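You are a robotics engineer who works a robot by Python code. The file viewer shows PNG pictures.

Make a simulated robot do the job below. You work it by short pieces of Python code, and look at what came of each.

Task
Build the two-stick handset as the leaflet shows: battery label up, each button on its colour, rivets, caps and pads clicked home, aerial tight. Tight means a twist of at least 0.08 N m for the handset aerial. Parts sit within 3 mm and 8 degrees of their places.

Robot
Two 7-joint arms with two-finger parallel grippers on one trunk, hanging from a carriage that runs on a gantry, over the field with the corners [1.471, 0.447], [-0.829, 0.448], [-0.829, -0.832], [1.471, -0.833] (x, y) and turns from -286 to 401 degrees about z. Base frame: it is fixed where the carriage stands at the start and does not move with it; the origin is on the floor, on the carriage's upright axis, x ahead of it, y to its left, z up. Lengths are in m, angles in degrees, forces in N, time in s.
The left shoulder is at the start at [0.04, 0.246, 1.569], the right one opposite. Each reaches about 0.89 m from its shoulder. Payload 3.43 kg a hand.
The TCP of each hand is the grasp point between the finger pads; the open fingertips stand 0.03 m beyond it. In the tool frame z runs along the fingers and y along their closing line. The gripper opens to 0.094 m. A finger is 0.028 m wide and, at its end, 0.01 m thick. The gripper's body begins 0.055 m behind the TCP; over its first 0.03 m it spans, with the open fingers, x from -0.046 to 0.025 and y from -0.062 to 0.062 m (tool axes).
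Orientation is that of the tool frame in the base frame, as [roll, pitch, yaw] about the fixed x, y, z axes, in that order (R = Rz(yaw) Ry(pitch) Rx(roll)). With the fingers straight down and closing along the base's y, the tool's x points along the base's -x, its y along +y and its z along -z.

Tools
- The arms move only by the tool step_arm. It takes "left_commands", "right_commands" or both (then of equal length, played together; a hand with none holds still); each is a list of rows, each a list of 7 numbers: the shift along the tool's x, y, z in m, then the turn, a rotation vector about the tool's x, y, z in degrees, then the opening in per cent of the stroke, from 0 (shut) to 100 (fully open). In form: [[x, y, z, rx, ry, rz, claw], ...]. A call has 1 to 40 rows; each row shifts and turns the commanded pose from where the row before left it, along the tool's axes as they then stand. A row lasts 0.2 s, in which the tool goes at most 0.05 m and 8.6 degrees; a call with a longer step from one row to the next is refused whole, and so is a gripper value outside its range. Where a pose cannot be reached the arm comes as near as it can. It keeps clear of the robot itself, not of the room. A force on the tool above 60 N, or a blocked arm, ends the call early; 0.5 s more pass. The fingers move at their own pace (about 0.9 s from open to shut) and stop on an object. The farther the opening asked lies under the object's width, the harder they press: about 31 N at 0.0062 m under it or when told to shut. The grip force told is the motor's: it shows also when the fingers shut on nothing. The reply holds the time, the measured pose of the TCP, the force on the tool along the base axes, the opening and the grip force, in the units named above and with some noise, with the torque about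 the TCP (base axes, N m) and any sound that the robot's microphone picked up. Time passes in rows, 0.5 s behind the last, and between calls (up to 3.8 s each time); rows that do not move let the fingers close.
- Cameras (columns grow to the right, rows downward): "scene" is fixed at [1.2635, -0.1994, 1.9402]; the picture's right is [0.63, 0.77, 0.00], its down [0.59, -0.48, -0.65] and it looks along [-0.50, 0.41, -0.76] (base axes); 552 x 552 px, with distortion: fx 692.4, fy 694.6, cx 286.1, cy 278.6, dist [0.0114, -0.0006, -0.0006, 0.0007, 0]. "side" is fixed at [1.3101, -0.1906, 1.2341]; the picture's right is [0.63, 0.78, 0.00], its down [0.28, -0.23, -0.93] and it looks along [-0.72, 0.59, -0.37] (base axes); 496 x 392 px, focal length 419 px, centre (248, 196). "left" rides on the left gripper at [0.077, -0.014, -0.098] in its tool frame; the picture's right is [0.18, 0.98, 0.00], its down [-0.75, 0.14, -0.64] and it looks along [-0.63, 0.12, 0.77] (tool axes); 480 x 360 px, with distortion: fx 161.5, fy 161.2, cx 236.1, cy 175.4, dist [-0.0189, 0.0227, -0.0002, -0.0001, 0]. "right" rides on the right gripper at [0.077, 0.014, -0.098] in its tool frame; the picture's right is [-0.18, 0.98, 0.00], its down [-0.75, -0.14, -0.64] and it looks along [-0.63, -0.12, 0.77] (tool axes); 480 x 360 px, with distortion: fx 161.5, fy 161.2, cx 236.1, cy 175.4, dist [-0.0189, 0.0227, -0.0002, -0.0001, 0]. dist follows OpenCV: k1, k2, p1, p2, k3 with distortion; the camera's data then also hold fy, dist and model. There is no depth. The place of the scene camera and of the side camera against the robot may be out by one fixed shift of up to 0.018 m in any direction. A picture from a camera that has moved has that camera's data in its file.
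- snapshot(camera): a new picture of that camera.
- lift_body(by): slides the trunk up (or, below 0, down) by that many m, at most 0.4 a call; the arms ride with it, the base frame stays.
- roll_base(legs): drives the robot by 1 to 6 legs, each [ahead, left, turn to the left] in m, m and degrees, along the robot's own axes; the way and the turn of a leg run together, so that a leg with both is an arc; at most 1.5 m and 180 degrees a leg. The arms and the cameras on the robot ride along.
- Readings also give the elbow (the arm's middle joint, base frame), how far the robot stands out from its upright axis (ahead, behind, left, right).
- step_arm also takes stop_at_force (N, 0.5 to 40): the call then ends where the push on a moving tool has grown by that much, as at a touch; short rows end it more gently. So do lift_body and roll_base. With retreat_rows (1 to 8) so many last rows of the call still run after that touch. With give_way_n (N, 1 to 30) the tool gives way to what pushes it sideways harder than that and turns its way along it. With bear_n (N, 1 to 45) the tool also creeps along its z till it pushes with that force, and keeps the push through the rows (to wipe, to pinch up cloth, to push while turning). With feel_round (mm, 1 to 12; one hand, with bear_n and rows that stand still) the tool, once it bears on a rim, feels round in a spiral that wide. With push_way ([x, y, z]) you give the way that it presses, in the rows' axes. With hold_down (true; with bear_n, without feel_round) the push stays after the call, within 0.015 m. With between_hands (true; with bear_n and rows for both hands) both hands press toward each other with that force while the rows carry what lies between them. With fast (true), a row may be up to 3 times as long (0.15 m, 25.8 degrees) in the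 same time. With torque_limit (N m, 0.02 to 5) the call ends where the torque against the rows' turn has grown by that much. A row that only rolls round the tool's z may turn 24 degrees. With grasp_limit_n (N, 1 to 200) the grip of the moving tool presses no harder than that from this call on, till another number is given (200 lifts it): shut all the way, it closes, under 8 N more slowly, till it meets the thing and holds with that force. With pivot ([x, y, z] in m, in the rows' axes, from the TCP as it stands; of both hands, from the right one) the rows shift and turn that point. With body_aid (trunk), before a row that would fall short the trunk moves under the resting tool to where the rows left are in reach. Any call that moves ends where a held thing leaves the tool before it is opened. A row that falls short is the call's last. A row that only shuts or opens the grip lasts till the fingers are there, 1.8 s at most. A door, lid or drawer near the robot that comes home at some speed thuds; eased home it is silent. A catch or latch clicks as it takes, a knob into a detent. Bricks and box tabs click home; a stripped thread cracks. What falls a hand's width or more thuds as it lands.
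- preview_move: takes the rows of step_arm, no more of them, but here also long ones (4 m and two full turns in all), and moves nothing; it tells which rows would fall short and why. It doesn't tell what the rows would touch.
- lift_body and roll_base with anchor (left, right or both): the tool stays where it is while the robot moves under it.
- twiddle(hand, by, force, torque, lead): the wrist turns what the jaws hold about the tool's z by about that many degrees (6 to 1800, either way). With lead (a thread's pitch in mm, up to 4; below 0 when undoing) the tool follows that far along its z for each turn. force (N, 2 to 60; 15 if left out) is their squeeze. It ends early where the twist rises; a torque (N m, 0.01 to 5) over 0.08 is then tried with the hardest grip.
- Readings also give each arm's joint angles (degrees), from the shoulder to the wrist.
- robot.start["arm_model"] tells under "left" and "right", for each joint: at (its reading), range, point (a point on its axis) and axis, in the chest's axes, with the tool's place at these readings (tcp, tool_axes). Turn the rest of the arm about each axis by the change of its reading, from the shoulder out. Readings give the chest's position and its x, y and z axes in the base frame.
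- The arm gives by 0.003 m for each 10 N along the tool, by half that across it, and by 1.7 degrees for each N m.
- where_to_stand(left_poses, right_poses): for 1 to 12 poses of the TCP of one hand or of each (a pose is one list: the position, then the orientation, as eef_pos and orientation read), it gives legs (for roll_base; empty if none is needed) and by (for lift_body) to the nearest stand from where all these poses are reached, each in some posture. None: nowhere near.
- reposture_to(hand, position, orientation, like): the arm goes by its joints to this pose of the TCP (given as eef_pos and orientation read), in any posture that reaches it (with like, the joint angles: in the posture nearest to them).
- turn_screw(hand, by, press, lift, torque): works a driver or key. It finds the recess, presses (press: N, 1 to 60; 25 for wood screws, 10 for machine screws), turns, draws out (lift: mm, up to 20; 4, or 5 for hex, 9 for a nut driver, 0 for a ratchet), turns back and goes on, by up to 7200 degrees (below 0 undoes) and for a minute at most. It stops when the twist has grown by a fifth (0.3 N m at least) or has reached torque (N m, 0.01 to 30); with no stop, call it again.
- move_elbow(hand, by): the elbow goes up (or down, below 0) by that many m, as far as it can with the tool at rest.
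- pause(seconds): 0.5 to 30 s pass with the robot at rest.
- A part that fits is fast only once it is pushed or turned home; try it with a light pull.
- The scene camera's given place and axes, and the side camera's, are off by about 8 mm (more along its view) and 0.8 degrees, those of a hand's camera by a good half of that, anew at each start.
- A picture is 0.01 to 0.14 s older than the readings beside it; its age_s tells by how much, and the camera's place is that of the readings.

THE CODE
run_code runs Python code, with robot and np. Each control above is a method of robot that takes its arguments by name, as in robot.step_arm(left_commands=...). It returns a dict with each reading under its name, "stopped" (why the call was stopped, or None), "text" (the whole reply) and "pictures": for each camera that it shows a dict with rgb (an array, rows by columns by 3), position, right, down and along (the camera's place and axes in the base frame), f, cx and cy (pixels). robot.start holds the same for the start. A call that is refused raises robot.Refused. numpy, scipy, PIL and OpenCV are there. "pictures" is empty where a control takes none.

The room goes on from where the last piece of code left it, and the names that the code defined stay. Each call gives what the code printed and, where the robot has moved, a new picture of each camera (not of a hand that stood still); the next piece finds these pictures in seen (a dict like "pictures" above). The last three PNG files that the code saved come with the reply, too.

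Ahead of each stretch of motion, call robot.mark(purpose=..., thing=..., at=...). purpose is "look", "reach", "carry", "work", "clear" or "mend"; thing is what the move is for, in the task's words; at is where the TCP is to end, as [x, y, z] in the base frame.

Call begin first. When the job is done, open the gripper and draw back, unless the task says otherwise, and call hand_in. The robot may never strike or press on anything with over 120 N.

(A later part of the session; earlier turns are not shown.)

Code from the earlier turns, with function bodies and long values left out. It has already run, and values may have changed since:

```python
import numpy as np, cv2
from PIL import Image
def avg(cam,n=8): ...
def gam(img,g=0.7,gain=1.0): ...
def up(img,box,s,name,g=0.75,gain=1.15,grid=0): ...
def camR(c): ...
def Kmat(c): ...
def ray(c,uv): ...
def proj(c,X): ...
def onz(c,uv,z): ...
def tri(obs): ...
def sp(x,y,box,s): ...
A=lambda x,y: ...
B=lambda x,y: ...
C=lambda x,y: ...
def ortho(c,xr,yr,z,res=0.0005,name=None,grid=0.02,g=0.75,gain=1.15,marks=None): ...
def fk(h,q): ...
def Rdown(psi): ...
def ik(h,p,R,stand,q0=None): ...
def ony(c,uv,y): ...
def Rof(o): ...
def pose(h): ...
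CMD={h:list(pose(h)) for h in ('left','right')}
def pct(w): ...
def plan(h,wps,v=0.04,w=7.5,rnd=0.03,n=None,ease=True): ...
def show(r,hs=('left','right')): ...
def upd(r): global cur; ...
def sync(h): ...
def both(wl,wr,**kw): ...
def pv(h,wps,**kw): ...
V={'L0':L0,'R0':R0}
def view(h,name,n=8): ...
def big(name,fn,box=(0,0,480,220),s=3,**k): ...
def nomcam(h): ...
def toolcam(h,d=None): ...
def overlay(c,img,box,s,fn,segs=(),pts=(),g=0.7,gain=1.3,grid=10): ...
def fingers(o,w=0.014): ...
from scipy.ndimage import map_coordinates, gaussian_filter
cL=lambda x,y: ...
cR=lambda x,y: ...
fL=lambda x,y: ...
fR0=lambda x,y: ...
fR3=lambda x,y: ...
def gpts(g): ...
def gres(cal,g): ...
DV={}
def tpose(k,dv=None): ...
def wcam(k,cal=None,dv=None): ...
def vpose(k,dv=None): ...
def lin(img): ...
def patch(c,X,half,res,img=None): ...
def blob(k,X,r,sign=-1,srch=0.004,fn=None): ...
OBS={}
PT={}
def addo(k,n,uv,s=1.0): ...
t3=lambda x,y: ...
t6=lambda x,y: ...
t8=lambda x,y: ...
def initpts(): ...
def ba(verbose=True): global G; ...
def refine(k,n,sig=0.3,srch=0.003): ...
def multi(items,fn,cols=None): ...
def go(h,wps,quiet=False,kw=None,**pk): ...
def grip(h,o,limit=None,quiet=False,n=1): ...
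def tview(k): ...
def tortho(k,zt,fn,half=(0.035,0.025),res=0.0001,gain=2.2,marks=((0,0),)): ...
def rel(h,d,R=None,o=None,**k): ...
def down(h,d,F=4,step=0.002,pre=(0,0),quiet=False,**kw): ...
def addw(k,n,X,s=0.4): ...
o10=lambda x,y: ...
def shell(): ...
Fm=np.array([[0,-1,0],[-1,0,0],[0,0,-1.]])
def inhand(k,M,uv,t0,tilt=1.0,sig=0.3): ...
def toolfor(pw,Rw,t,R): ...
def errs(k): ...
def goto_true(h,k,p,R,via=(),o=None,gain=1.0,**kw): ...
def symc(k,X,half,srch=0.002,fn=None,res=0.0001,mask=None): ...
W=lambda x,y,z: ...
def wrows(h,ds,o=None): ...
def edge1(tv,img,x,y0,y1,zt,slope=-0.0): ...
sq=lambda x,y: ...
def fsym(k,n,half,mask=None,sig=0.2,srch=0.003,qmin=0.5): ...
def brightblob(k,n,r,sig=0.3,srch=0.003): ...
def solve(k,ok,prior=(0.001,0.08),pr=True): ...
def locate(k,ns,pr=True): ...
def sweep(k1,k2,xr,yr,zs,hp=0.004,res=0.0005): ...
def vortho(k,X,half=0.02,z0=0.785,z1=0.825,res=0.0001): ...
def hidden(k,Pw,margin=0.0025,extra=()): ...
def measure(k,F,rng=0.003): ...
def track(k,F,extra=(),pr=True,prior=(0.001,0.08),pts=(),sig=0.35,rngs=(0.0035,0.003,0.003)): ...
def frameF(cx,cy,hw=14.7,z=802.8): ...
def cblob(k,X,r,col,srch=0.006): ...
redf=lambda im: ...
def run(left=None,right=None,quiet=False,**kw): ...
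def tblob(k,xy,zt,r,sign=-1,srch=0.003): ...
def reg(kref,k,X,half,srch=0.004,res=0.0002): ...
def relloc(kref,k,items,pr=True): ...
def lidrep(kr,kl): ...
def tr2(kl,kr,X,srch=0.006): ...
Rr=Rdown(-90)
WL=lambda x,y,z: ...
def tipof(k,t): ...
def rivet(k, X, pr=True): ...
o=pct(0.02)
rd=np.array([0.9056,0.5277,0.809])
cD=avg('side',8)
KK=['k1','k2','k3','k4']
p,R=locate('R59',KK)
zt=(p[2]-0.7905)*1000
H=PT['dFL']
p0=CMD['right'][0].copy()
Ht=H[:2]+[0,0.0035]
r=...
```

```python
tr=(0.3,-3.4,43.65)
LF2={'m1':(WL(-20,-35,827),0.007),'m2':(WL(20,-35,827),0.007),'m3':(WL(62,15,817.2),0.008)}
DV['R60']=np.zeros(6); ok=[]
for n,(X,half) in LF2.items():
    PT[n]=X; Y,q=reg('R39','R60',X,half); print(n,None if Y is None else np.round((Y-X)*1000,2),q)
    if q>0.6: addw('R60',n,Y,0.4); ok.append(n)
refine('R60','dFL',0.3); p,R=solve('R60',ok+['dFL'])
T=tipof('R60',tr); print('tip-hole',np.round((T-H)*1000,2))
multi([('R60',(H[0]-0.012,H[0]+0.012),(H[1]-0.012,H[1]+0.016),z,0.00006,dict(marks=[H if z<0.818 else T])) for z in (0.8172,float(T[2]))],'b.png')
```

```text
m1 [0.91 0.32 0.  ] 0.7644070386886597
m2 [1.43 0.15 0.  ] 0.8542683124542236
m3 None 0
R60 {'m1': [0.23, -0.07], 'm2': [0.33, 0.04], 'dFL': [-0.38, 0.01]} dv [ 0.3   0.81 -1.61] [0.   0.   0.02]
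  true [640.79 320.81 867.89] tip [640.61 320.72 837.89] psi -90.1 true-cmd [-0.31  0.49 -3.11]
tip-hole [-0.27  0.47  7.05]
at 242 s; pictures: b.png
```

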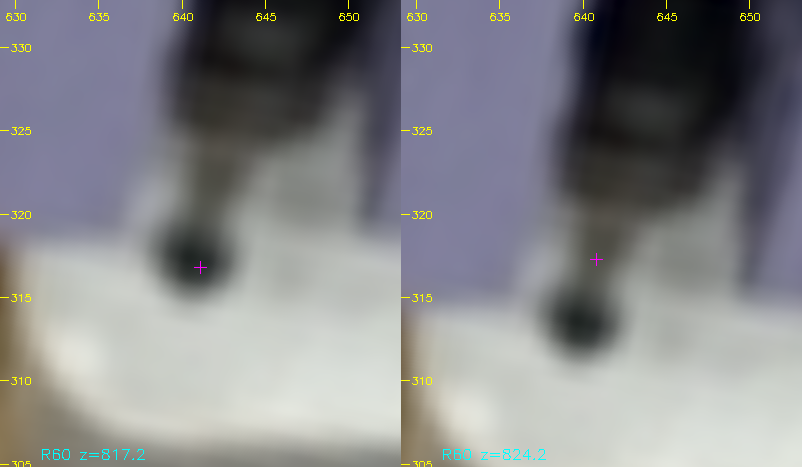

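```python
robot.mark(purpose='work',thing='rivet',at=[0.6405,0.3205,0.849])
z0=pose('right')[0][2]
r=down('right',0.025,F=9,step=0.0025,pre=(0.0001,0.0001))
dz=z0-pose('right')[0][2]; print('sank',dz)
view('right','R61'); p2,R2=relloc('R60','R61',{**LF2,'m3':(WL(0,-5.5,823),0.007),'m4':(WL(80,-50,823),0.008),'m5':(WL(-72,-67.5,797.5),0.005)})
print('tip-hole',np.round((tipof('R61',tr)-H)*1000,2))
tortho('R61',0.0315,'a.png',half=(0.02,0.025),res=0.00008,gain=3)
```

```text
t 244.9 stopped stopped in row 10 (right hand): the force on the tool changed by as much as was asked; the commanded pose now lies on the row's line, as far along as the tool got
right pos [0.6411, 0.3214, 0.85] ori [179.8, -0.2, -90.0] F [-0.2, -0.4, 0.8] M [0.02, -0.05, 0.03] open 0.0108 gf 31.6 q [-10.6, 16.0, -53.6, 105.9, -16.8, -86.6, 71.8]
  > right joints allow a turn about the tool's z of: [190.0, -310.0]
  > heard: snap
  > stopped in row 10 (right hand): the force on the tool changed by as much as was asked; the commanded pose now lies on the row's line, as far along as the tool got
  meas-cmd mm [0. 0. 0.] deg [-0.2  0.2 -0. ]
sank 0.018399999999999972
R61 {'m1': [0.21, -0.12], 'm2': [0.11, -0.08], 'm3': [0.04, 0.42], 'm4': [-0.08, -0.29], 'm5': [-0.53, 0.2]} dv [ 0.58  0.86 -2.43] [ 0.01  0.02 -0.02]
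  true [641.49 321.31 847.24] tip [641.35 321.19 817.24] psi -90.06 true-cmd [ 0.39 -0.09 -2.76]
tip-hole [  0.48   0.92 -13.6 ]
at 245 s; pictures: scene, right, side, a.png
```

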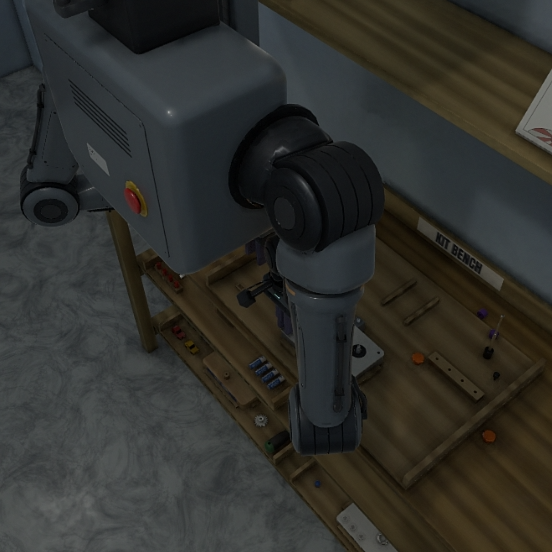

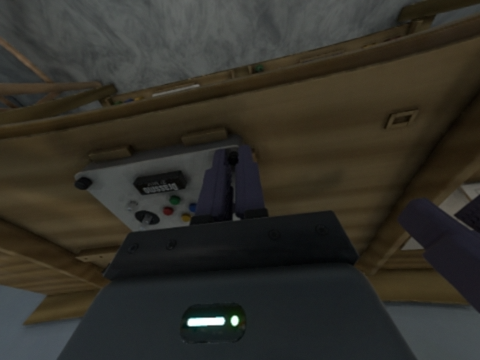

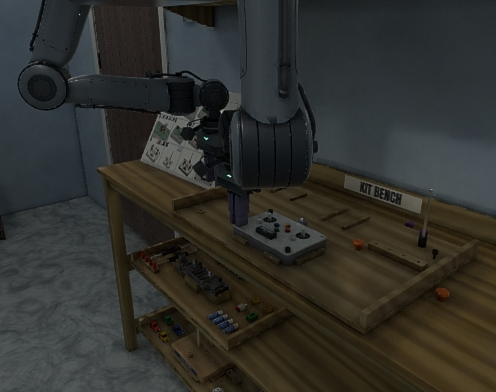

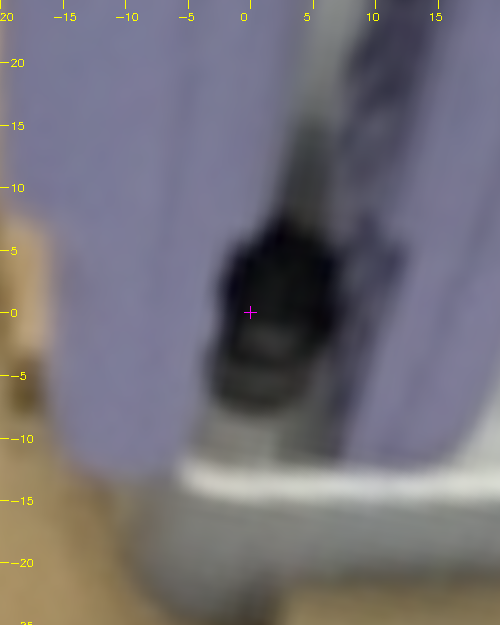

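```python
def overlay(kc,kh,box,s,fn,boxes):
    c=wcam(kc); p,R=vpose(kh); up(V[kc]['rgb'],box,s,fn,grid=10,gain=1.8); a=np.array(Image.open(fn))
    for (x0,x1,y0,y1,z0,z1),col in boxes:
        P=np.array([[x,y,z] for x in (x0,x1) for y in (y0,y1) for z in (z0,z1)])/1000; uv=(proj(c,p+P@R.T)-np.array(box[:2])+0.5)*s
        for i in range(8):
            for j in range(i):
                if bin(i^j).count('1')==1: cv2.line(a,tuple(int(v) for v in uv[i]),tuple(int(v) for v in uv[j]),col,1)
    Image.fromarray(a).save(fn)
overlay('D13','R36',(275,190,400,305),9,'a.png',[((-25,25,-50,50,-55,-85),(255,0,0)),((-46,25,-62,62,-55,-85),(0,255,0)),((76,78,13,15,-97,-99),(255,255,0))])
rc=np.array([0.9767,0.5621,0.809]); ae=np.array([0.9308,0.5958,0.7905])
multi([(k,(rc[0]-0.02,rc[0]+0.025),(rc[1]-0.02,rc[1]+0.022),z,0.0001,dict(marks=[rc])) for k,z in (('R57',0.809),('R57',0.7905),('R59',0.809))],'b.png')
ims=[vortho(k,ae,half=0.02,z0=0.78,z1=0.93,res=0.0002) for k in ('R51','R56','R24','R25','D12','S13')]
Image.fromarray(np.hstack(ims)).save('c.png')
```

```text
at 245 s; pictures: a.png, b.png, c.png
```

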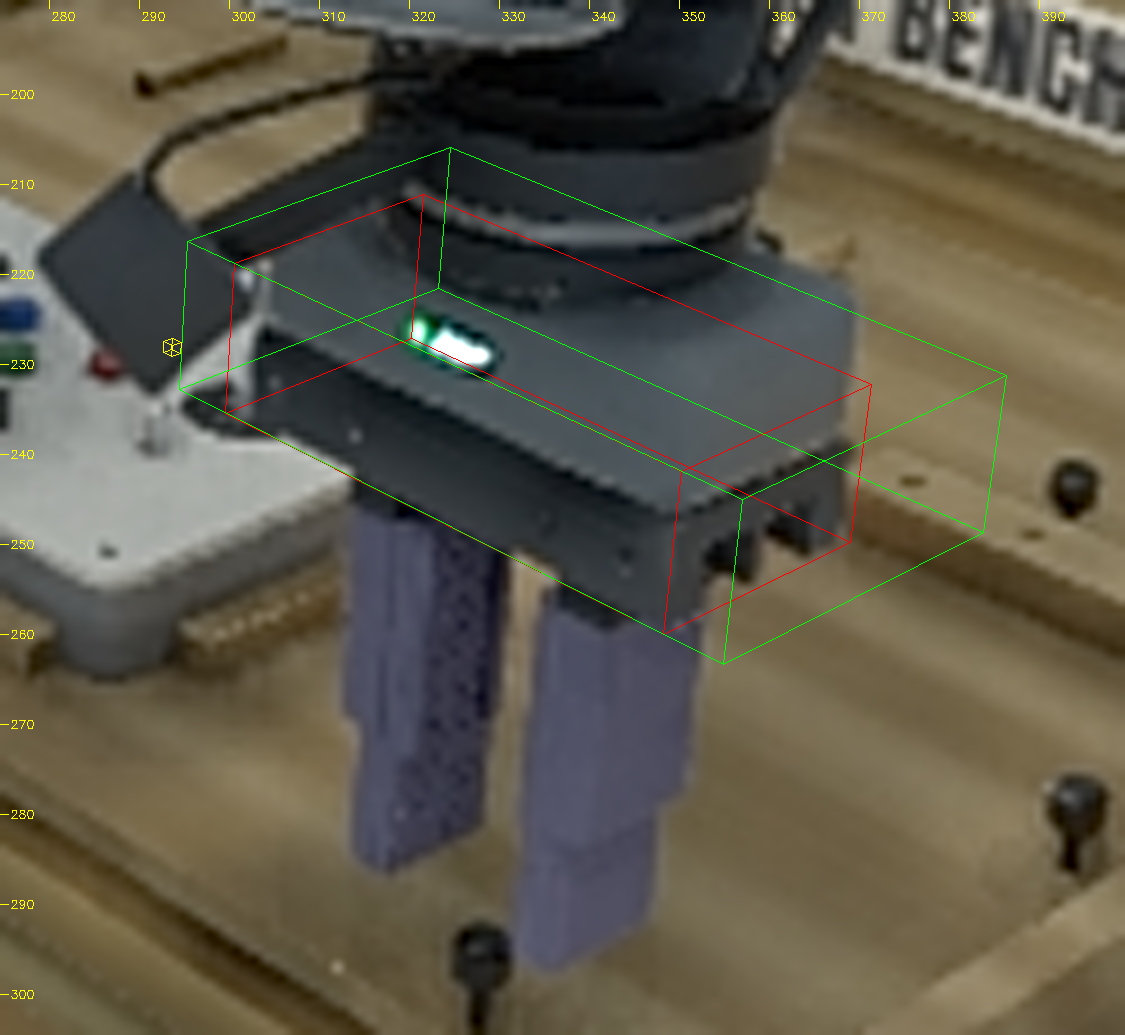

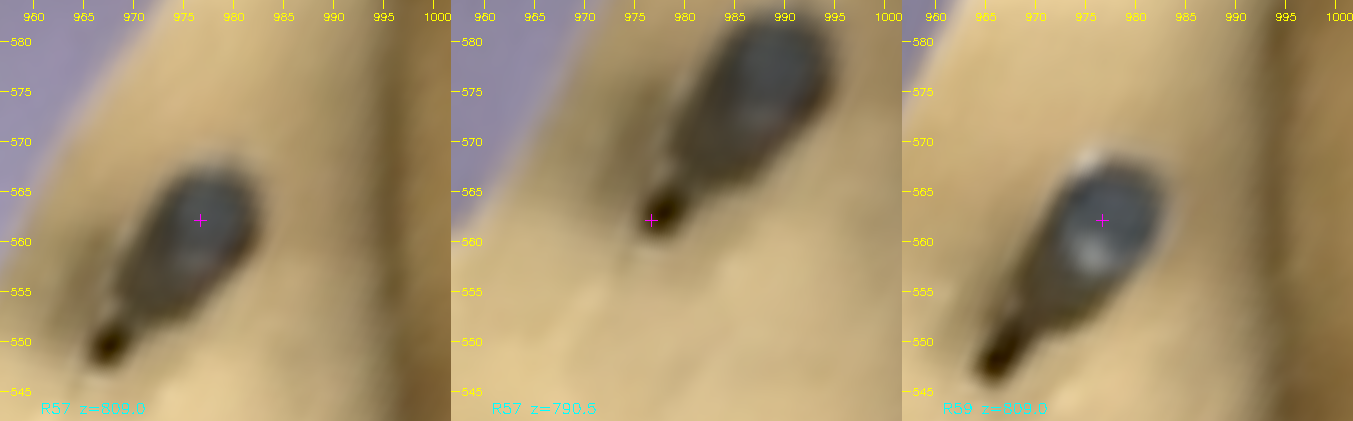

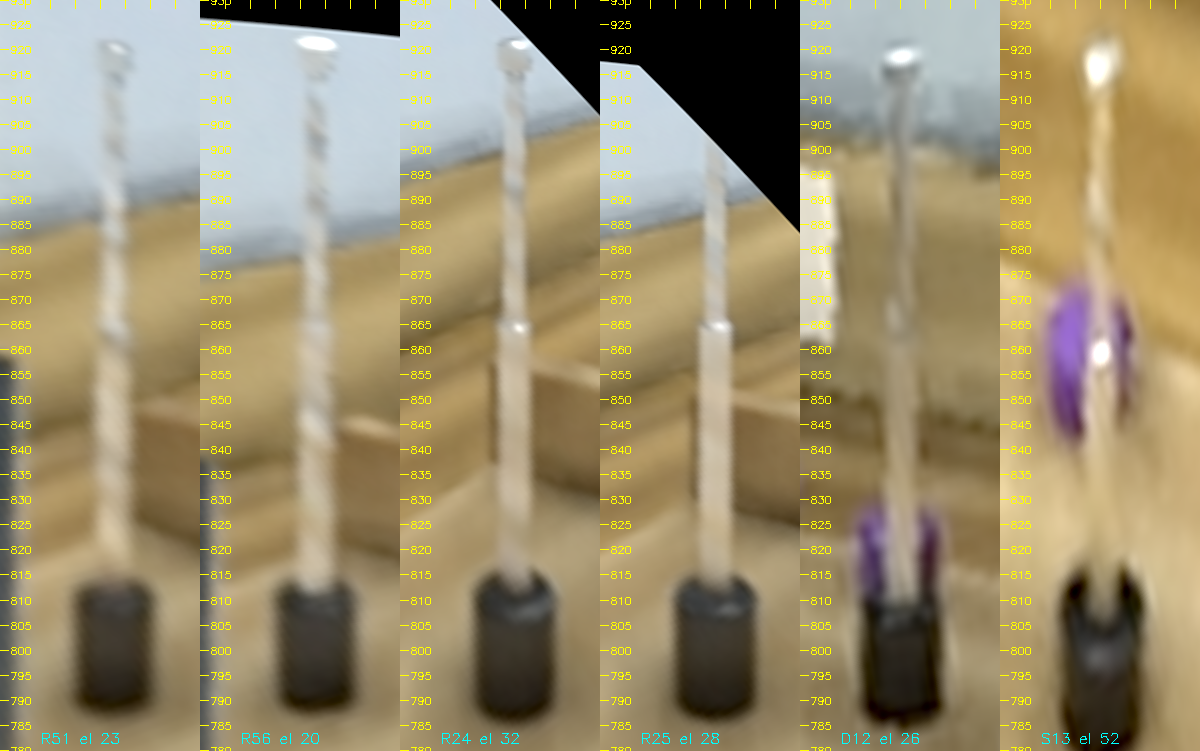

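```python
robot.mark(purpose='clear',thing='rivet',at=[0.641,0.321,0.875])
o=pct(0.02)
r=grip('right',o)
rc=np.array([0.9773,0.5620,0.809]); ae=np.array([0.9321,0.5931,0.7905]); R40=Rdown(-40)
tc=rc[:2]+0.004*R40[:2,0]
robot.mark(purpose='reach',thing='rivet',at=[tc[0],tc[1],0.855])
p0=CMD['right'][0].copy()
wps=[(p0+[0,0,0.028],Rr,o),(np.array([0.72,0.365,0.886]),Rdown(-80),o),(np.array([0.955,0.505,0.886]),Rdown(-45),o),(np.r_[tc,0.88],R40,o),(np.r_[tc,0.857],R40,o)]
r=go('right',wps)
view('right','R62'); big('R62','a.png')
p,R=locate('R62',KK)
cD=avg('side',8); cD['hand']='side'; V['D18']=cD
up(cD['rgb'],(380,150,496,280),7,'c.png',grid=10,gain=1.8)
multi([('R62',(rc[0]-0.025,rc[0]+0.03),(rc[1]-0.025,rc[1]+0.025),z,0.0001,dict(marks=[p+(p[2]-z)*R[:,2],rc])) for z in (0.809,0.7905)],'b.png')
```

```text
t 245.7 stopped None
right pos [0.6414, 0.3216, 0.8501] ori [179.8, -0.2, -90.0] F [0.9, -0.1, 0.1] M [0.02, -0.01, 0.01] open 0.0209 gf 0.0 q [-10.5, 16.0, -53.6, 105.9, -16.8, -86.6, 71.8]
  > right joints allow a turn about the tool's z of: [190.0, -310.0]
  meas-cmd mm [0.3 0.2 0.1] deg [-0.2  0.2 -0. ]
t 248.7 stopped None
right pos [0.981, 0.5593, 0.8544] ori [179.5, 0.1, -39.9] F [0.1, 0.3, -0.4] M [0.01, 0.01, -0.02] open 0.0203 gf 0.1 q [3.8, 2.4, 22.6, 84.1, -45.7, -88.6, -27.3]
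  > right joints allow a turn about the tool's z of: [300.0, -220.0]
  meas-cmd mm [ 0.6 -0.1 -2.6] deg [-0.32  0.4   0.1 ]
R62 {'k1': [0.03, 0.04], 'k2': [0.09, 0.02], 'k3': [-0.08, 0.08], 'k4': [-0.21, -0.1]} dv [0.97 1.24 0.03] [0. 0. 0.]
  true [982.4  559.98 854.61] tip [982.18 559.77 824.61] psi -39.97 true-cmd [ 2.04  0.55 -2.39]
at 249 s; pictures: scene, right, side, a.png, c.png, b.png
```

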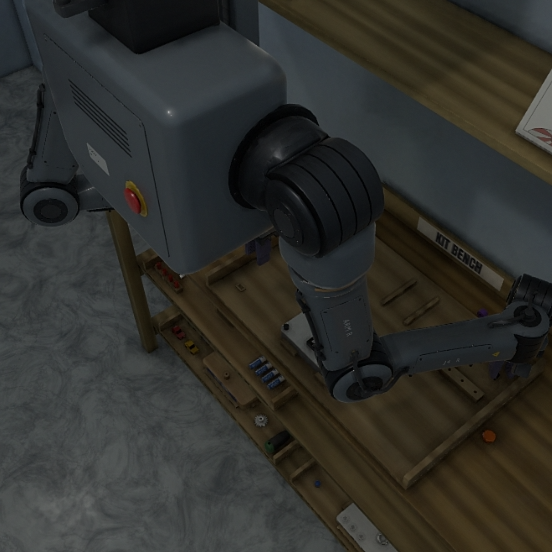

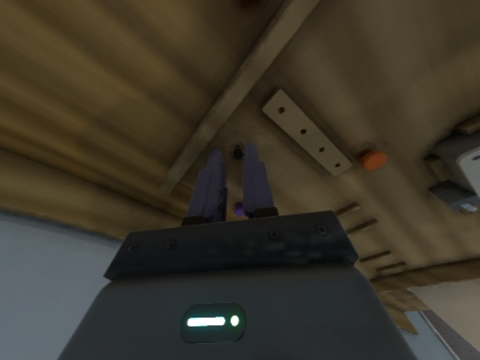

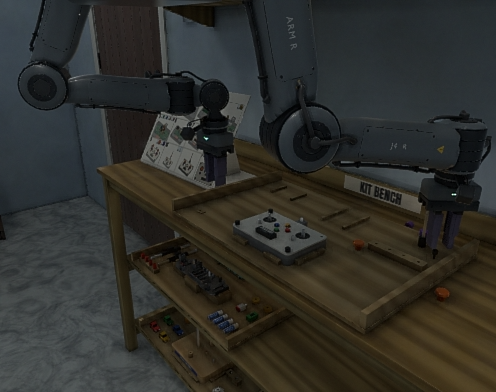

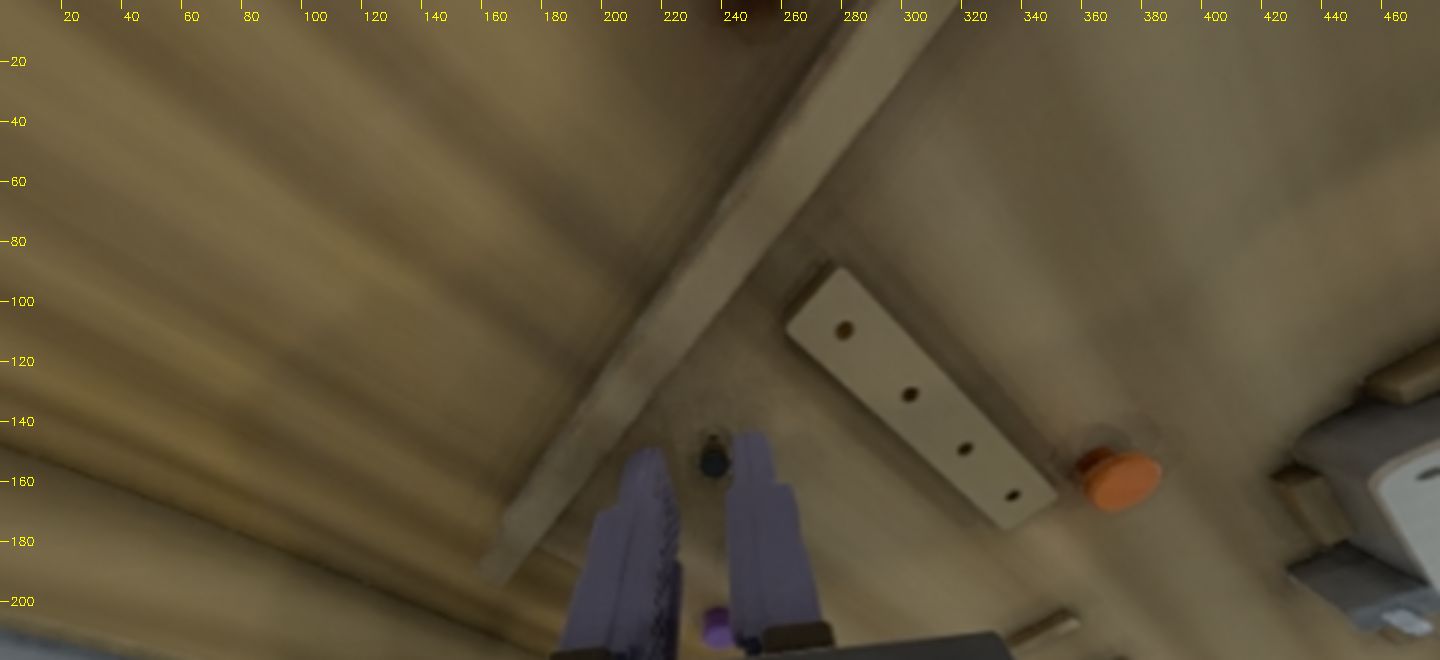

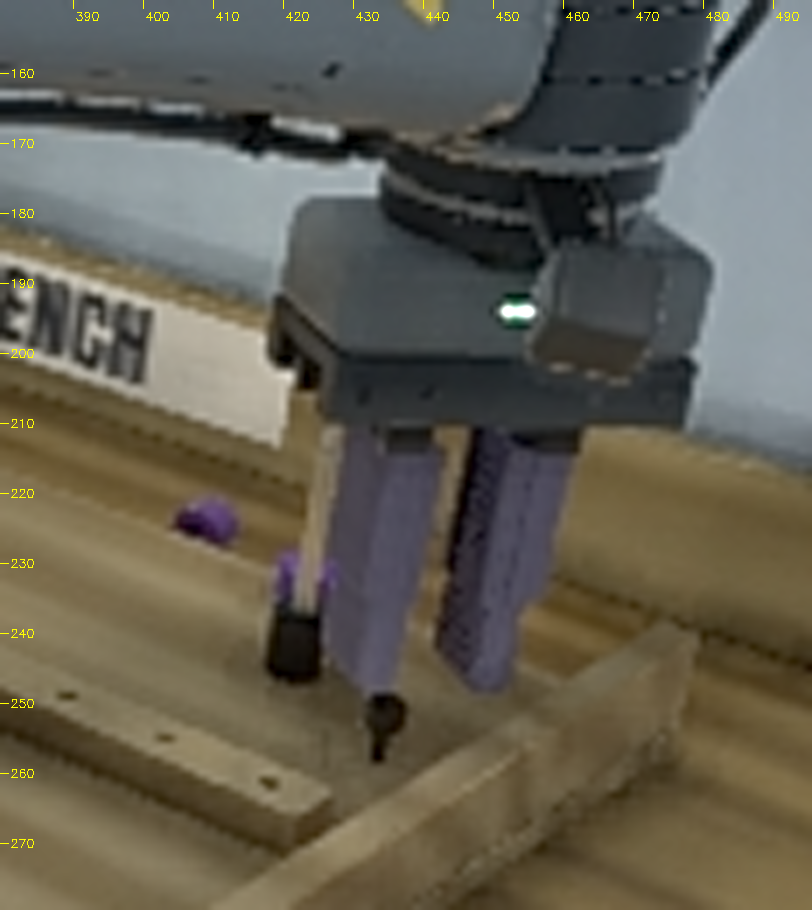

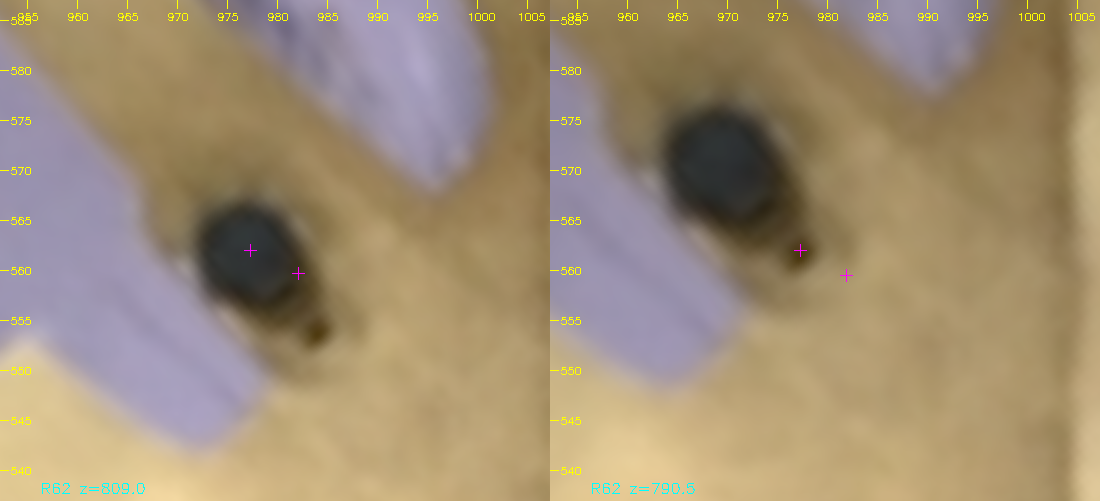

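```python
robot.mark(purpose='reach',thing='rivet',at=[0.9794,0.5591,0.8345])
r=rel('right',(-0.0023,-0.0004,-0.0198),v=0.05,kw=dict(stop_at_force=5))
view('right','R63'); p,R=locate('R63',KK)
def inh(k,X):
    p,R=vpose(k); d=Fm@(R.T@(np.array(X)-p))*1000; return np.round([d[0],d[1],-d[2]],2)
print(inh('R63',[0.977,0.5617,0.809]))
tortho('R63',p[2]-0.809,'a.png',half=(0.025,0.02),res=0.00008,gain=3)
```

```text
t 249.8 stopped None
right pos [0.978, 0.5571, 0.834] ori [179.6, 0.2, -39.9] F [0.4, 0.4, -0.1] M [-0.01, 0.0, -0.04] open 0.0203 gf 0.0 q [3.0, 5.0, 18.6, 80.9, -43.4, -84.1, -26.0]
  > right joints allow a turn about the tool's z of: [260.0, -220.0]
  meas-cmd mm [-0.1 -1.9 -3.2] deg [-0.18  0.41  0.1 ]
R63 {'k1': [-0.01, -0.03], 'k2': [0.02, -0.07], 'k3': [-0.04, 0.05], 'k4': [-0.14, 0.01]} dv [ 1.35  1.45 -0.53] [ 0.01 -0.01  0.01]
  true [978.99 558.58 833.76] tip [978.75 558.47 803.77] psi -39.93 true-cmd [ 0.92 -0.45 -3.44]
[ 1.32  3.43 24.77]
at 250 s; pictures: scene, right, side, a.png
```

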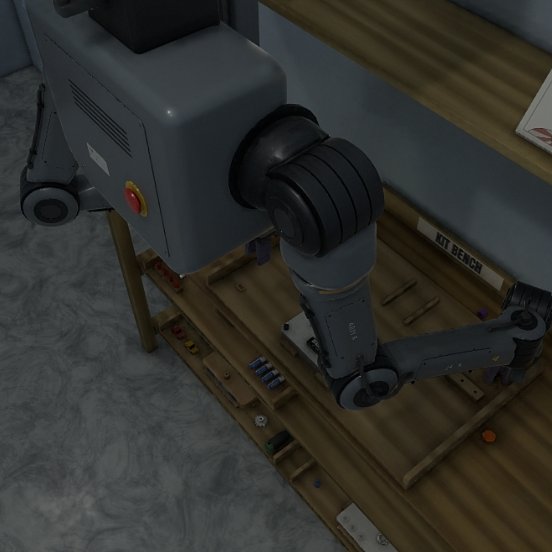

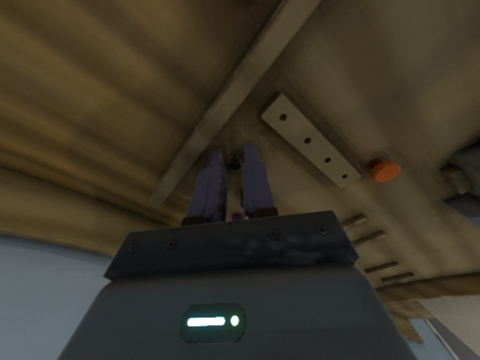

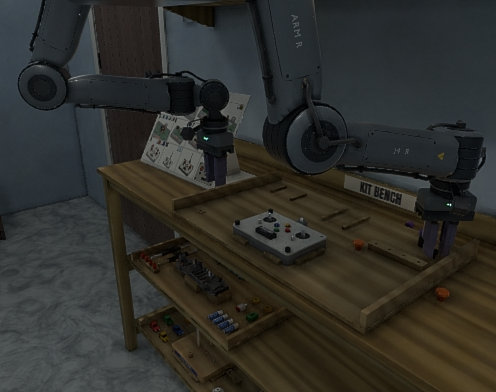

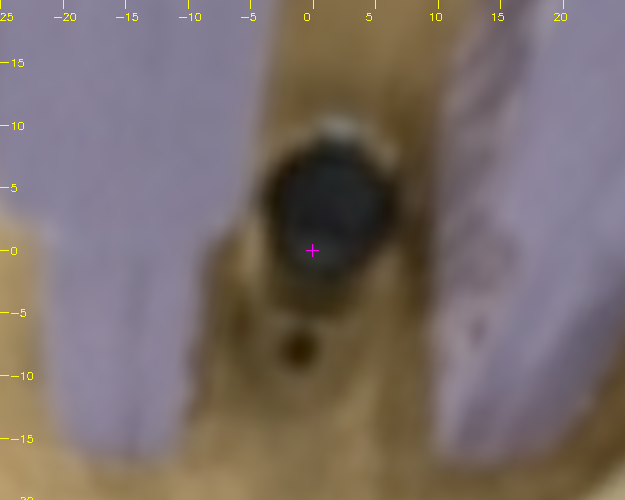

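```python
r=run(right=wrows('right',[(0.0006,0.0007,0.0006)])+[[0,0,0,0,0,0,0]])
view('right','R64'); p,R=locate('R64',KK)
zt=(p[2]-0.7905)*1000; print(zt,'foot in hand',inh('R64',[0.977,0.5617,0.7905]))
tortho('R64',zt/1000,'a.png',half=(0.015,0.02),res=0.00006,gain=3)
H=PT['dBR']; p0=CMD['right'][0].copy(); Ht=H[:2]+[0,-0.003]
assert 0.009<r['right_opening']<0.012
robot.mark(purpose='carry',thing='rivet',at=[Ht[0],Ht[1],0.85])
r=go('right',[(p0+[0,0,0.045],R40,0),(np.array([0.945,0.50,0.89]),Rdown(-50),0),(np.r_[Ht+[0.025,0.012],0.89],Rr,0),(np.r_[Ht,0.885],Rr,0),(np.r_[Ht,0.873],Rr,0)])
view('right','R65'); big('R65','b.png')
```

```text
t 250.7 stopped None
right pos [0.9797, 0.5591, 0.8382] ori [179.6, 0.2, -40.0] F [-1.1, -1.2, 7.2] M [-0.07, 0.05, -0.06] open 0.0105 gf 30.7 q [3.3, 4.6, 19.3, 81.2, -43.7, -84.8, -26.2]
  > right joints allow a turn about the tool's z of: [260.0, -220.0]
  meas-cmd mm [ 1.  -0.6  0.4] deg [-0.18  0.41  0.  ]
R64 {'k1': [-0.02, 0.02], 'k2': [-0.0, 0.01], 'k3': [0.0, -0.05], 'k4': [-0.14, 0.02]} dv [ 0.96  1.3  -0.33] [ 0.01 -0.    0.  ]
  true [980.52 560.31 837.81] tip [980.31 560.18 807.81] psi -40.06 true-cmd [1.86 0.58 0.01]
47.313932411713886 foot in hand [-0.83  3.47 47.33]
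t 253.1 stopped None
right pos [0.8007, 0.4135, 0.8705] ori [179.5, -0.2, -90.0] F [-0.6, 0.2, 0.1] M [-0.03, 0.0, 0.01] open 0.0105 gf 30.7 q [-23.4, 3.7, -8.7, 112.7, -27.1, -89.1, 36.3]
  > right joints allow a turn about the tool's z of: [210.0, -250.0]
  meas-cmd mm [ 0.2 -1.3 -2.5] deg [-0.2  0.5 -0. ]
at 253 s; pictures: scene, right, side, a.png, b.png
```

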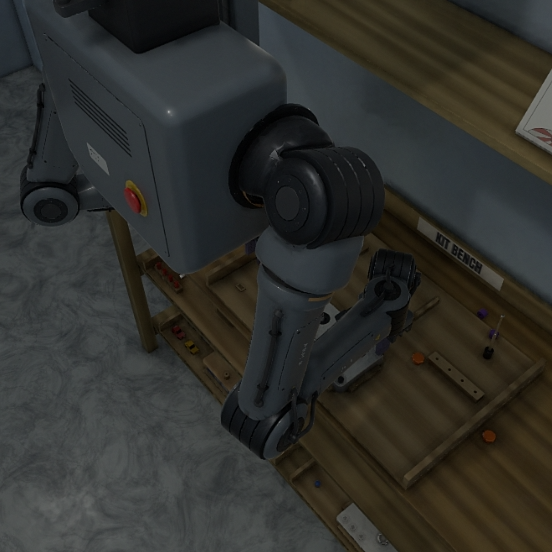

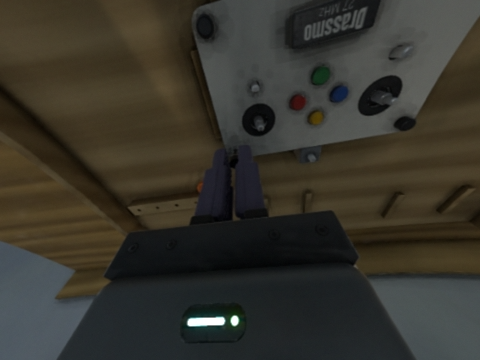

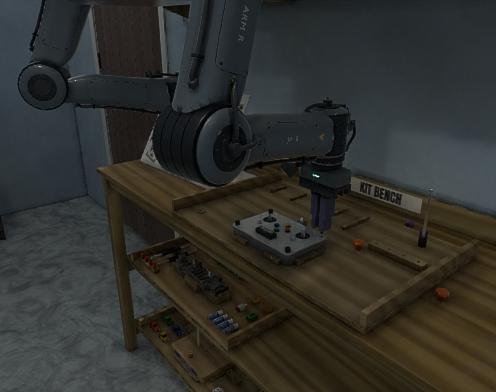

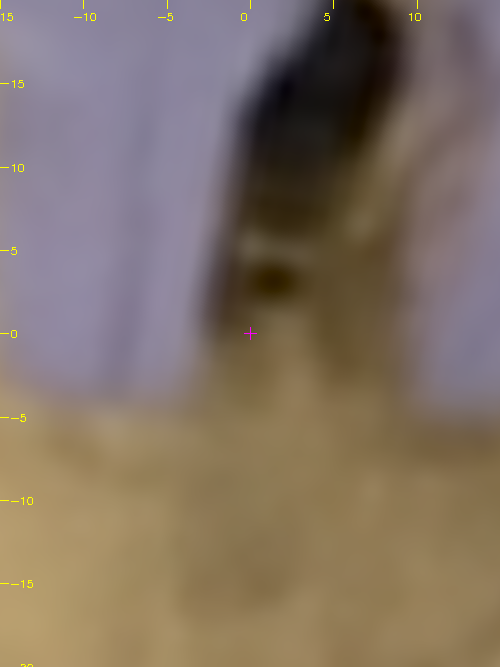

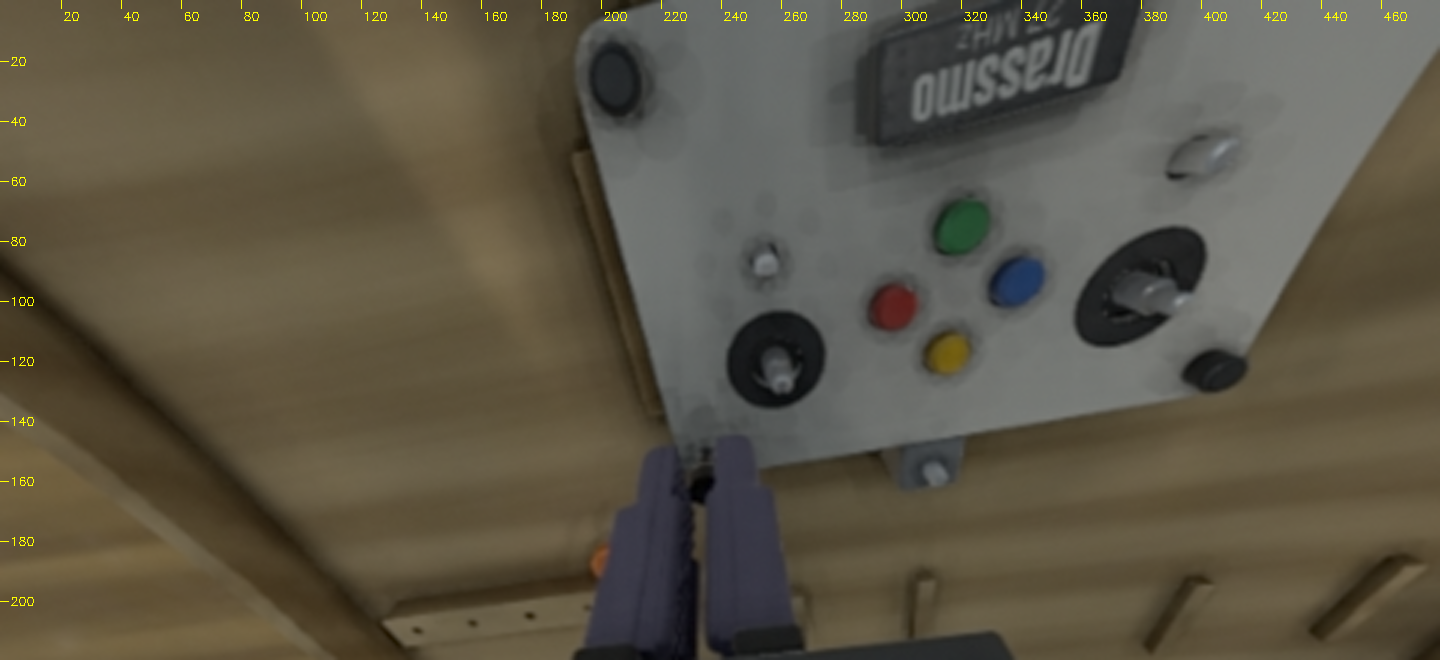

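```python
def ringc(k,X):
    return symc(k,X,0.019,srch=0.004,mask=lambda x,y:(x*x+y*y>0.0135**2)&(x*x+y*y<0.019**2),res=0.0002)
# rings on the lid as landmarks, measured in the well located view R51
for n,x in (('gL',-52.3),('gR',52.3)):
    Y,q=ringc('R51',WL(x,22.2,817.2)); print(n,np.round((Y-WL(x,22.2,817.2))*1000,2),q)
    Y2,q=ringc('R39',WL(x,22.2,817.2)); print(n,np.round((Y2-WL(x,22.2,817.2))*1000,2),q)
DV['R65']=np.zeros(6)
for n,x in (('gL',-52.3),('gR',52.3)):
    PT[n]=WL(x,22.2,817.2); Y,q=ringc('R65',PT[n]); print(n,np.round((Y-PT[n])*1000,2),q); addw('R65',n,Y,0.25)
p,R=solve('R65',['gL','gR'])
tr=(1.0,3.0,47.3)
T=tipof('R65',tr); print('tip-hole',np.round((T-H)*1000,2))
multi([('R65',(H[0]-0.012,H[0]+0.014),(H[1]-0.014,H[1]+0.024),z,0.00006,dict(marks=[H if z<0.818 else T],gain=3)) for z in (0.8172,float(T[2]))],'b.png')
tortho('R65',0.0473,'a.png',half=(0.015,0.025),res=0.00006,gain=3)
cD=avg('side',16); cD['hand']='side'; V['D19']=cD
up(cD['rgb'],(295,200,350,250),18,'c.png',grid=10,gain=2.2)
```

```text
gL [0.4 0.2 0. ] 0.97
gL [0. 0. 0.] 0.94
gR [ 0.  -0.4  0. ] 0.89
gR [ 2.6 -0.2  0. ] 0.33
gL [0.6 0.2 0. ] 0.87
gR [0.2 0.2 0. ] 0.95
R65 {'gL': [0.04, -0.0], 'gR': [-0.04, 0.0]} dv [-0.2  -0.38  0.46] [-0.    0.01  0.  ]
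  true [800.17 412.93 871.6 ] tip [799.88 412.81 841.61] psi -90.05 true-cmd [-0.31 -1.86 -1.4 ]
tip-hole [ 0.23 -2.05  7.09]
at 253 s; pictures: b.png, a.png, c.png
```

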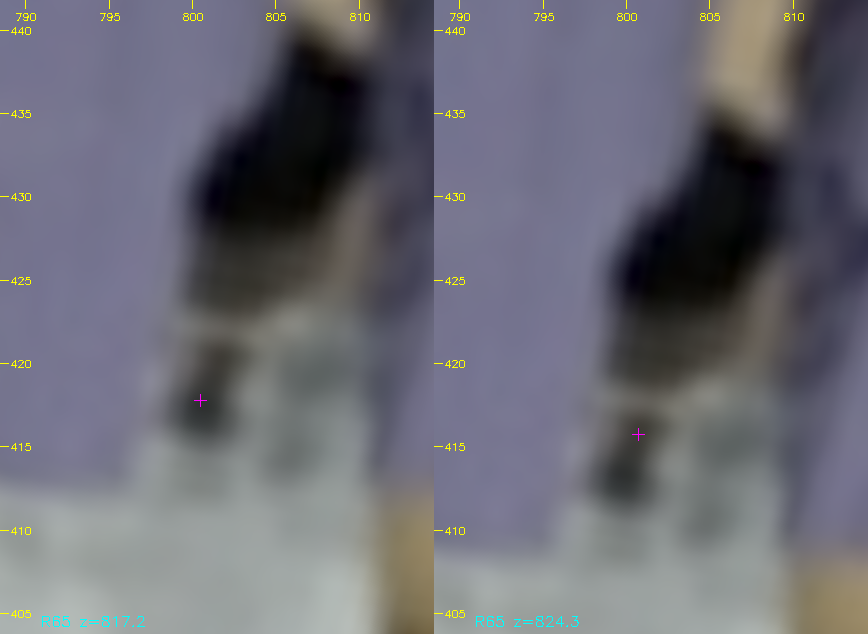

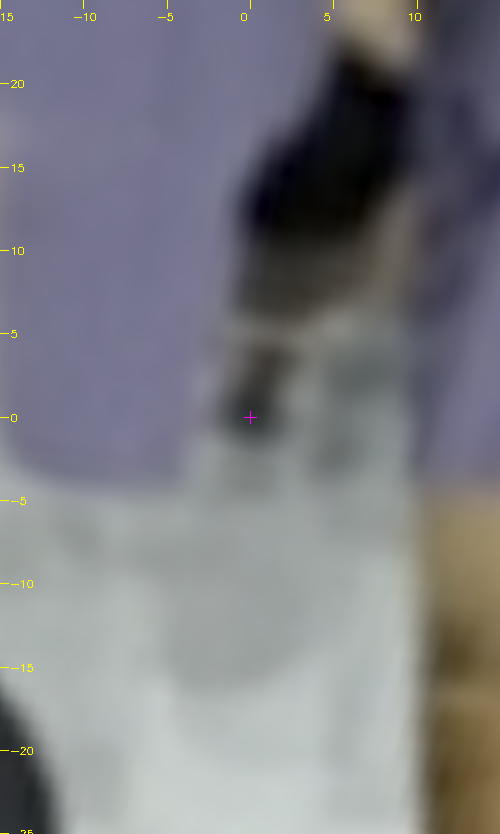

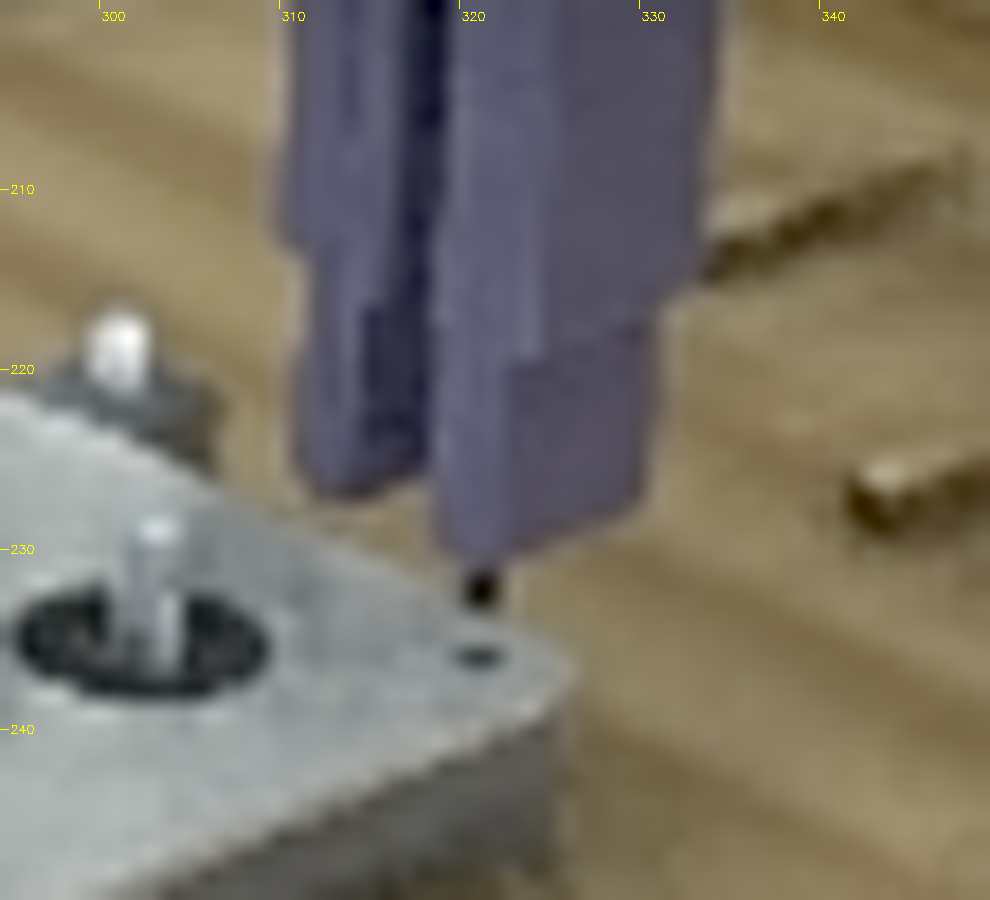

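```python
def cen(k,uv,r=2.5,sign=-1):
    im=lin(V[k]['rgb']).mean(2); g=cv2.resize(im[int(uv[1])-8:int(uv[1])+9,int(uv[0])-8:int(uv[0])+9].astype(np.float32),None,fx=10,fy=10,interpolation=cv2.INTER_CUBIC)
    d=sign*(gaussian_filter(g,6)-gaussian_filter(g,14)); yy,xx=np.mgrid[:170,:170]; u=(xx+0.5)/10-0.5+int(uv[0])-8; v=(yy+0.5)/10-0.5+int(uv[1])-8
    i=np.where((u-uv[0])**2+(v-uv[1])**2<r*r,d,-9).argmax(); return np.array([u.ravel()[i],v.ravel()[i]])
a=cen('D19',(320.7,231.8),1.2); b=cen('D19',(320.5,235.5),1.2); print(a,b,a-b)
tr=(1.1,3.3,47.3); T=tipof('R65',tr); c=wcam('D19')
print(proj(c,T+[0,0,0.002])-proj(c,H), 'per mm x,y',proj(c,H+[0.001,0,0])-proj(c,H),proj(c,H+[0,0.001,0])-proj(c,H))
d=H-T; print(d)
r=rel('right',(d[0],d[1],-0.005),v=0.04)
view('right','R66'); 
def locrings(k):
    DV[k]=np.zeros(6)
    for n in ('gL','gR'):
        Y,q=ringc(k,PT[n]); 
        if q>0.75: addw(k,n,Y,0.25)
        else: print('weak',n,q)
    return solve(k,[n for n in ('gL','gR') if (k,n) in OBS])
p,R=locrings('R66'); T=tipof('R66',tr); print('tip-hole',np.round((T-H)*1000,2))
cD=avg('side',16); cD['hand']='side'; V['D20']=cD
up(cD['rgb'],(305,220,340,245),25,'c.png',grid=10,gain=2.2)
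multi([('R66',(H[0]-0.012,H[0]+0.014),(H[1]-0.014,H[1]+0.024),0.8172,0.00006,dict(marks=[H],gain=3))],'b.png')
```

```text
[321.25 232.45] [321.15 236.15] [ 0.1 -3.7]
[[-0.17698657 -3.56433853]] per mm x,y [[0.35722413 0.16895863]] [[ 0.32043918 -0.13758995]]
[-0.00033015  0.0017468  -0.00708298]
t 253.6 stopped None
right pos [0.7999, 0.416, 0.866] ori [179.5, -0.2, -90.0] F [0.0, -1.4, 0.3] M [0.04, 0.0, -0.01] open 0.0105 gf 31.1 q [-22.8, 3.9, -8.8, 111.6, -26.9, -88.4, 36.3]
  > right joints allow a turn about the tool's z of: [220.0, -250.0]
  meas-cmd mm [-0.3 -0.5 -2. ] deg [-0.2  0.5 -0. ]
R66 {'gL': [0.01, -0.01], 'gR': [-0.02, -0.01]} dv [ 0.18 -0.37 -0.03] [-0. -0.  0.]
  true [800.72 415.13 866.62] tip [800.43 414.99 836.62] psi -90.01 true-cmd [ 0.57 -1.4  -1.38]
tip-hole [0.89 0.41 2.1 ]
at 254 s; pictures: scene, right, side, c.png, b.png
```

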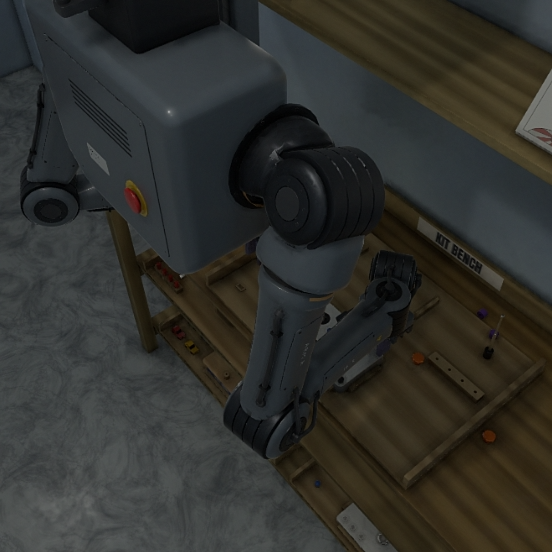

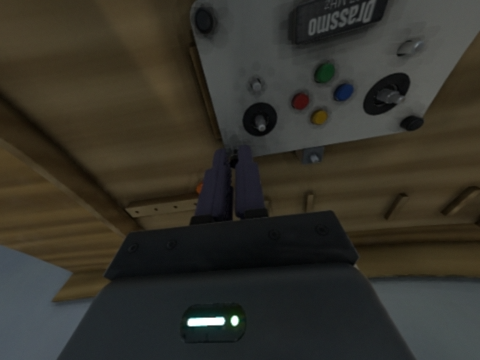

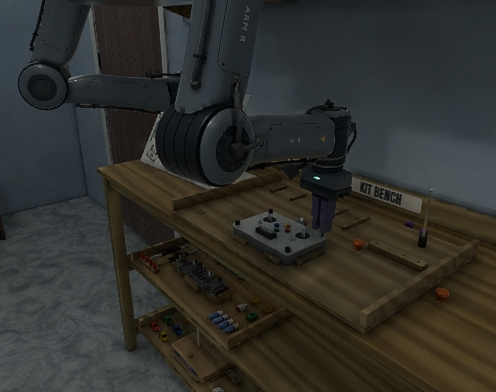

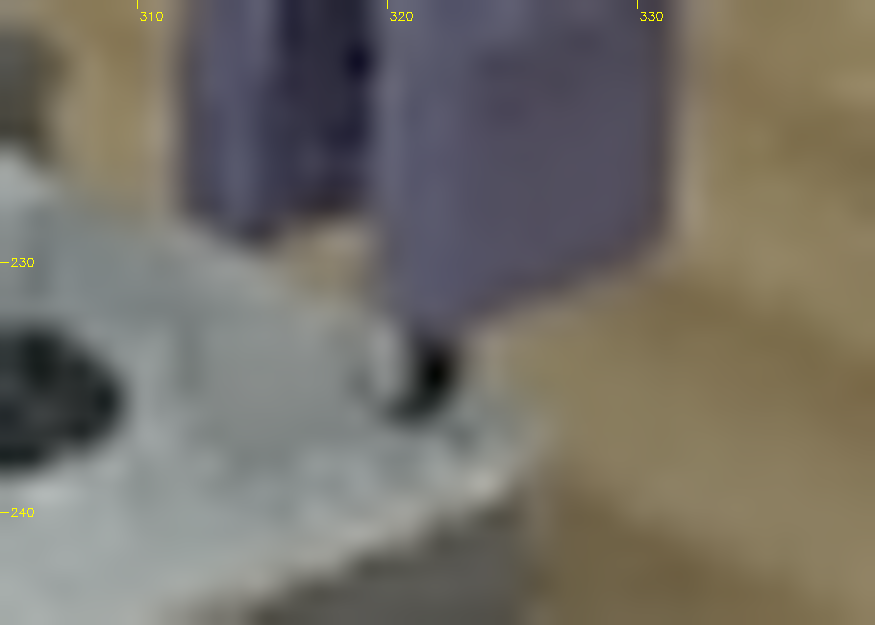

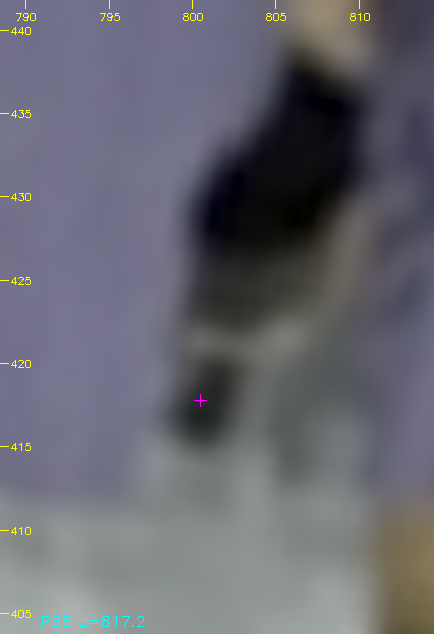

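```python
robot.mark(purpose='work',thing='rivet',at=[0.7995,0.4145,0.852])
z0=pose('right')[0][2]
r=run(right=wrows('right',[(-0.001,-0.0006,0),(0,0,-0.001)]+[(0,0,-0.0025)]*8),stop_at_force=9)
dz=z0-pose('right')[0][2]; print('sank',dz)
view('right','R67'); p,R=locrings('R67'); T=tipof('R67',tr); print('tip-hole',np.round((T-H)*1000,2))
tortho('R67',0.0473,'a.png',half=(0.015,0.025),res=0.00006,gain=3)
```

```text
t 256.0 stopped stopped in row 10 (right hand): the force on the tool changed by as much as was asked; the commanded pose now lies on the row's line, as far along as the tool got
right pos [0.7994, 0.4158, 0.8535] ori [179.5, -0.3, -90.0] F [1.4, -1.5, 0.2] M [-0.05, -0.04, 0.01] open 0.0105 gf 30.9 q [-22.1, 5.5, -10.3, 109.2, -26.1, -86.2, 37.3]
  > right joints allow a turn about the tool's z of: [230.0, -260.0]
  > heard: snap
  > stopped in row 10 (right hand): the force on the tool changed by as much as was asked; the commanded pose now lies on the row's line, as far along as the tool got
  meas-cmd mm [0. 0. 0.] deg [-0.3  0.5 -0. ]
sank 0.012499999999999956
weak gR 0.75
R67 {'gL': [-0.03, -0.03]} dv [ 0.66 -0.4  -0.78] [ 0.   -0.01  0.01]
  true [800.18 414.87 853.04] tip [799.91 414.7  823.04] psi -89.97 true-cmd [ 0.78 -0.93 -0.46]
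tip-hole [  0.36   0.11 -11.49]
at 256 s; pictures: scene, right, side, a.png
```

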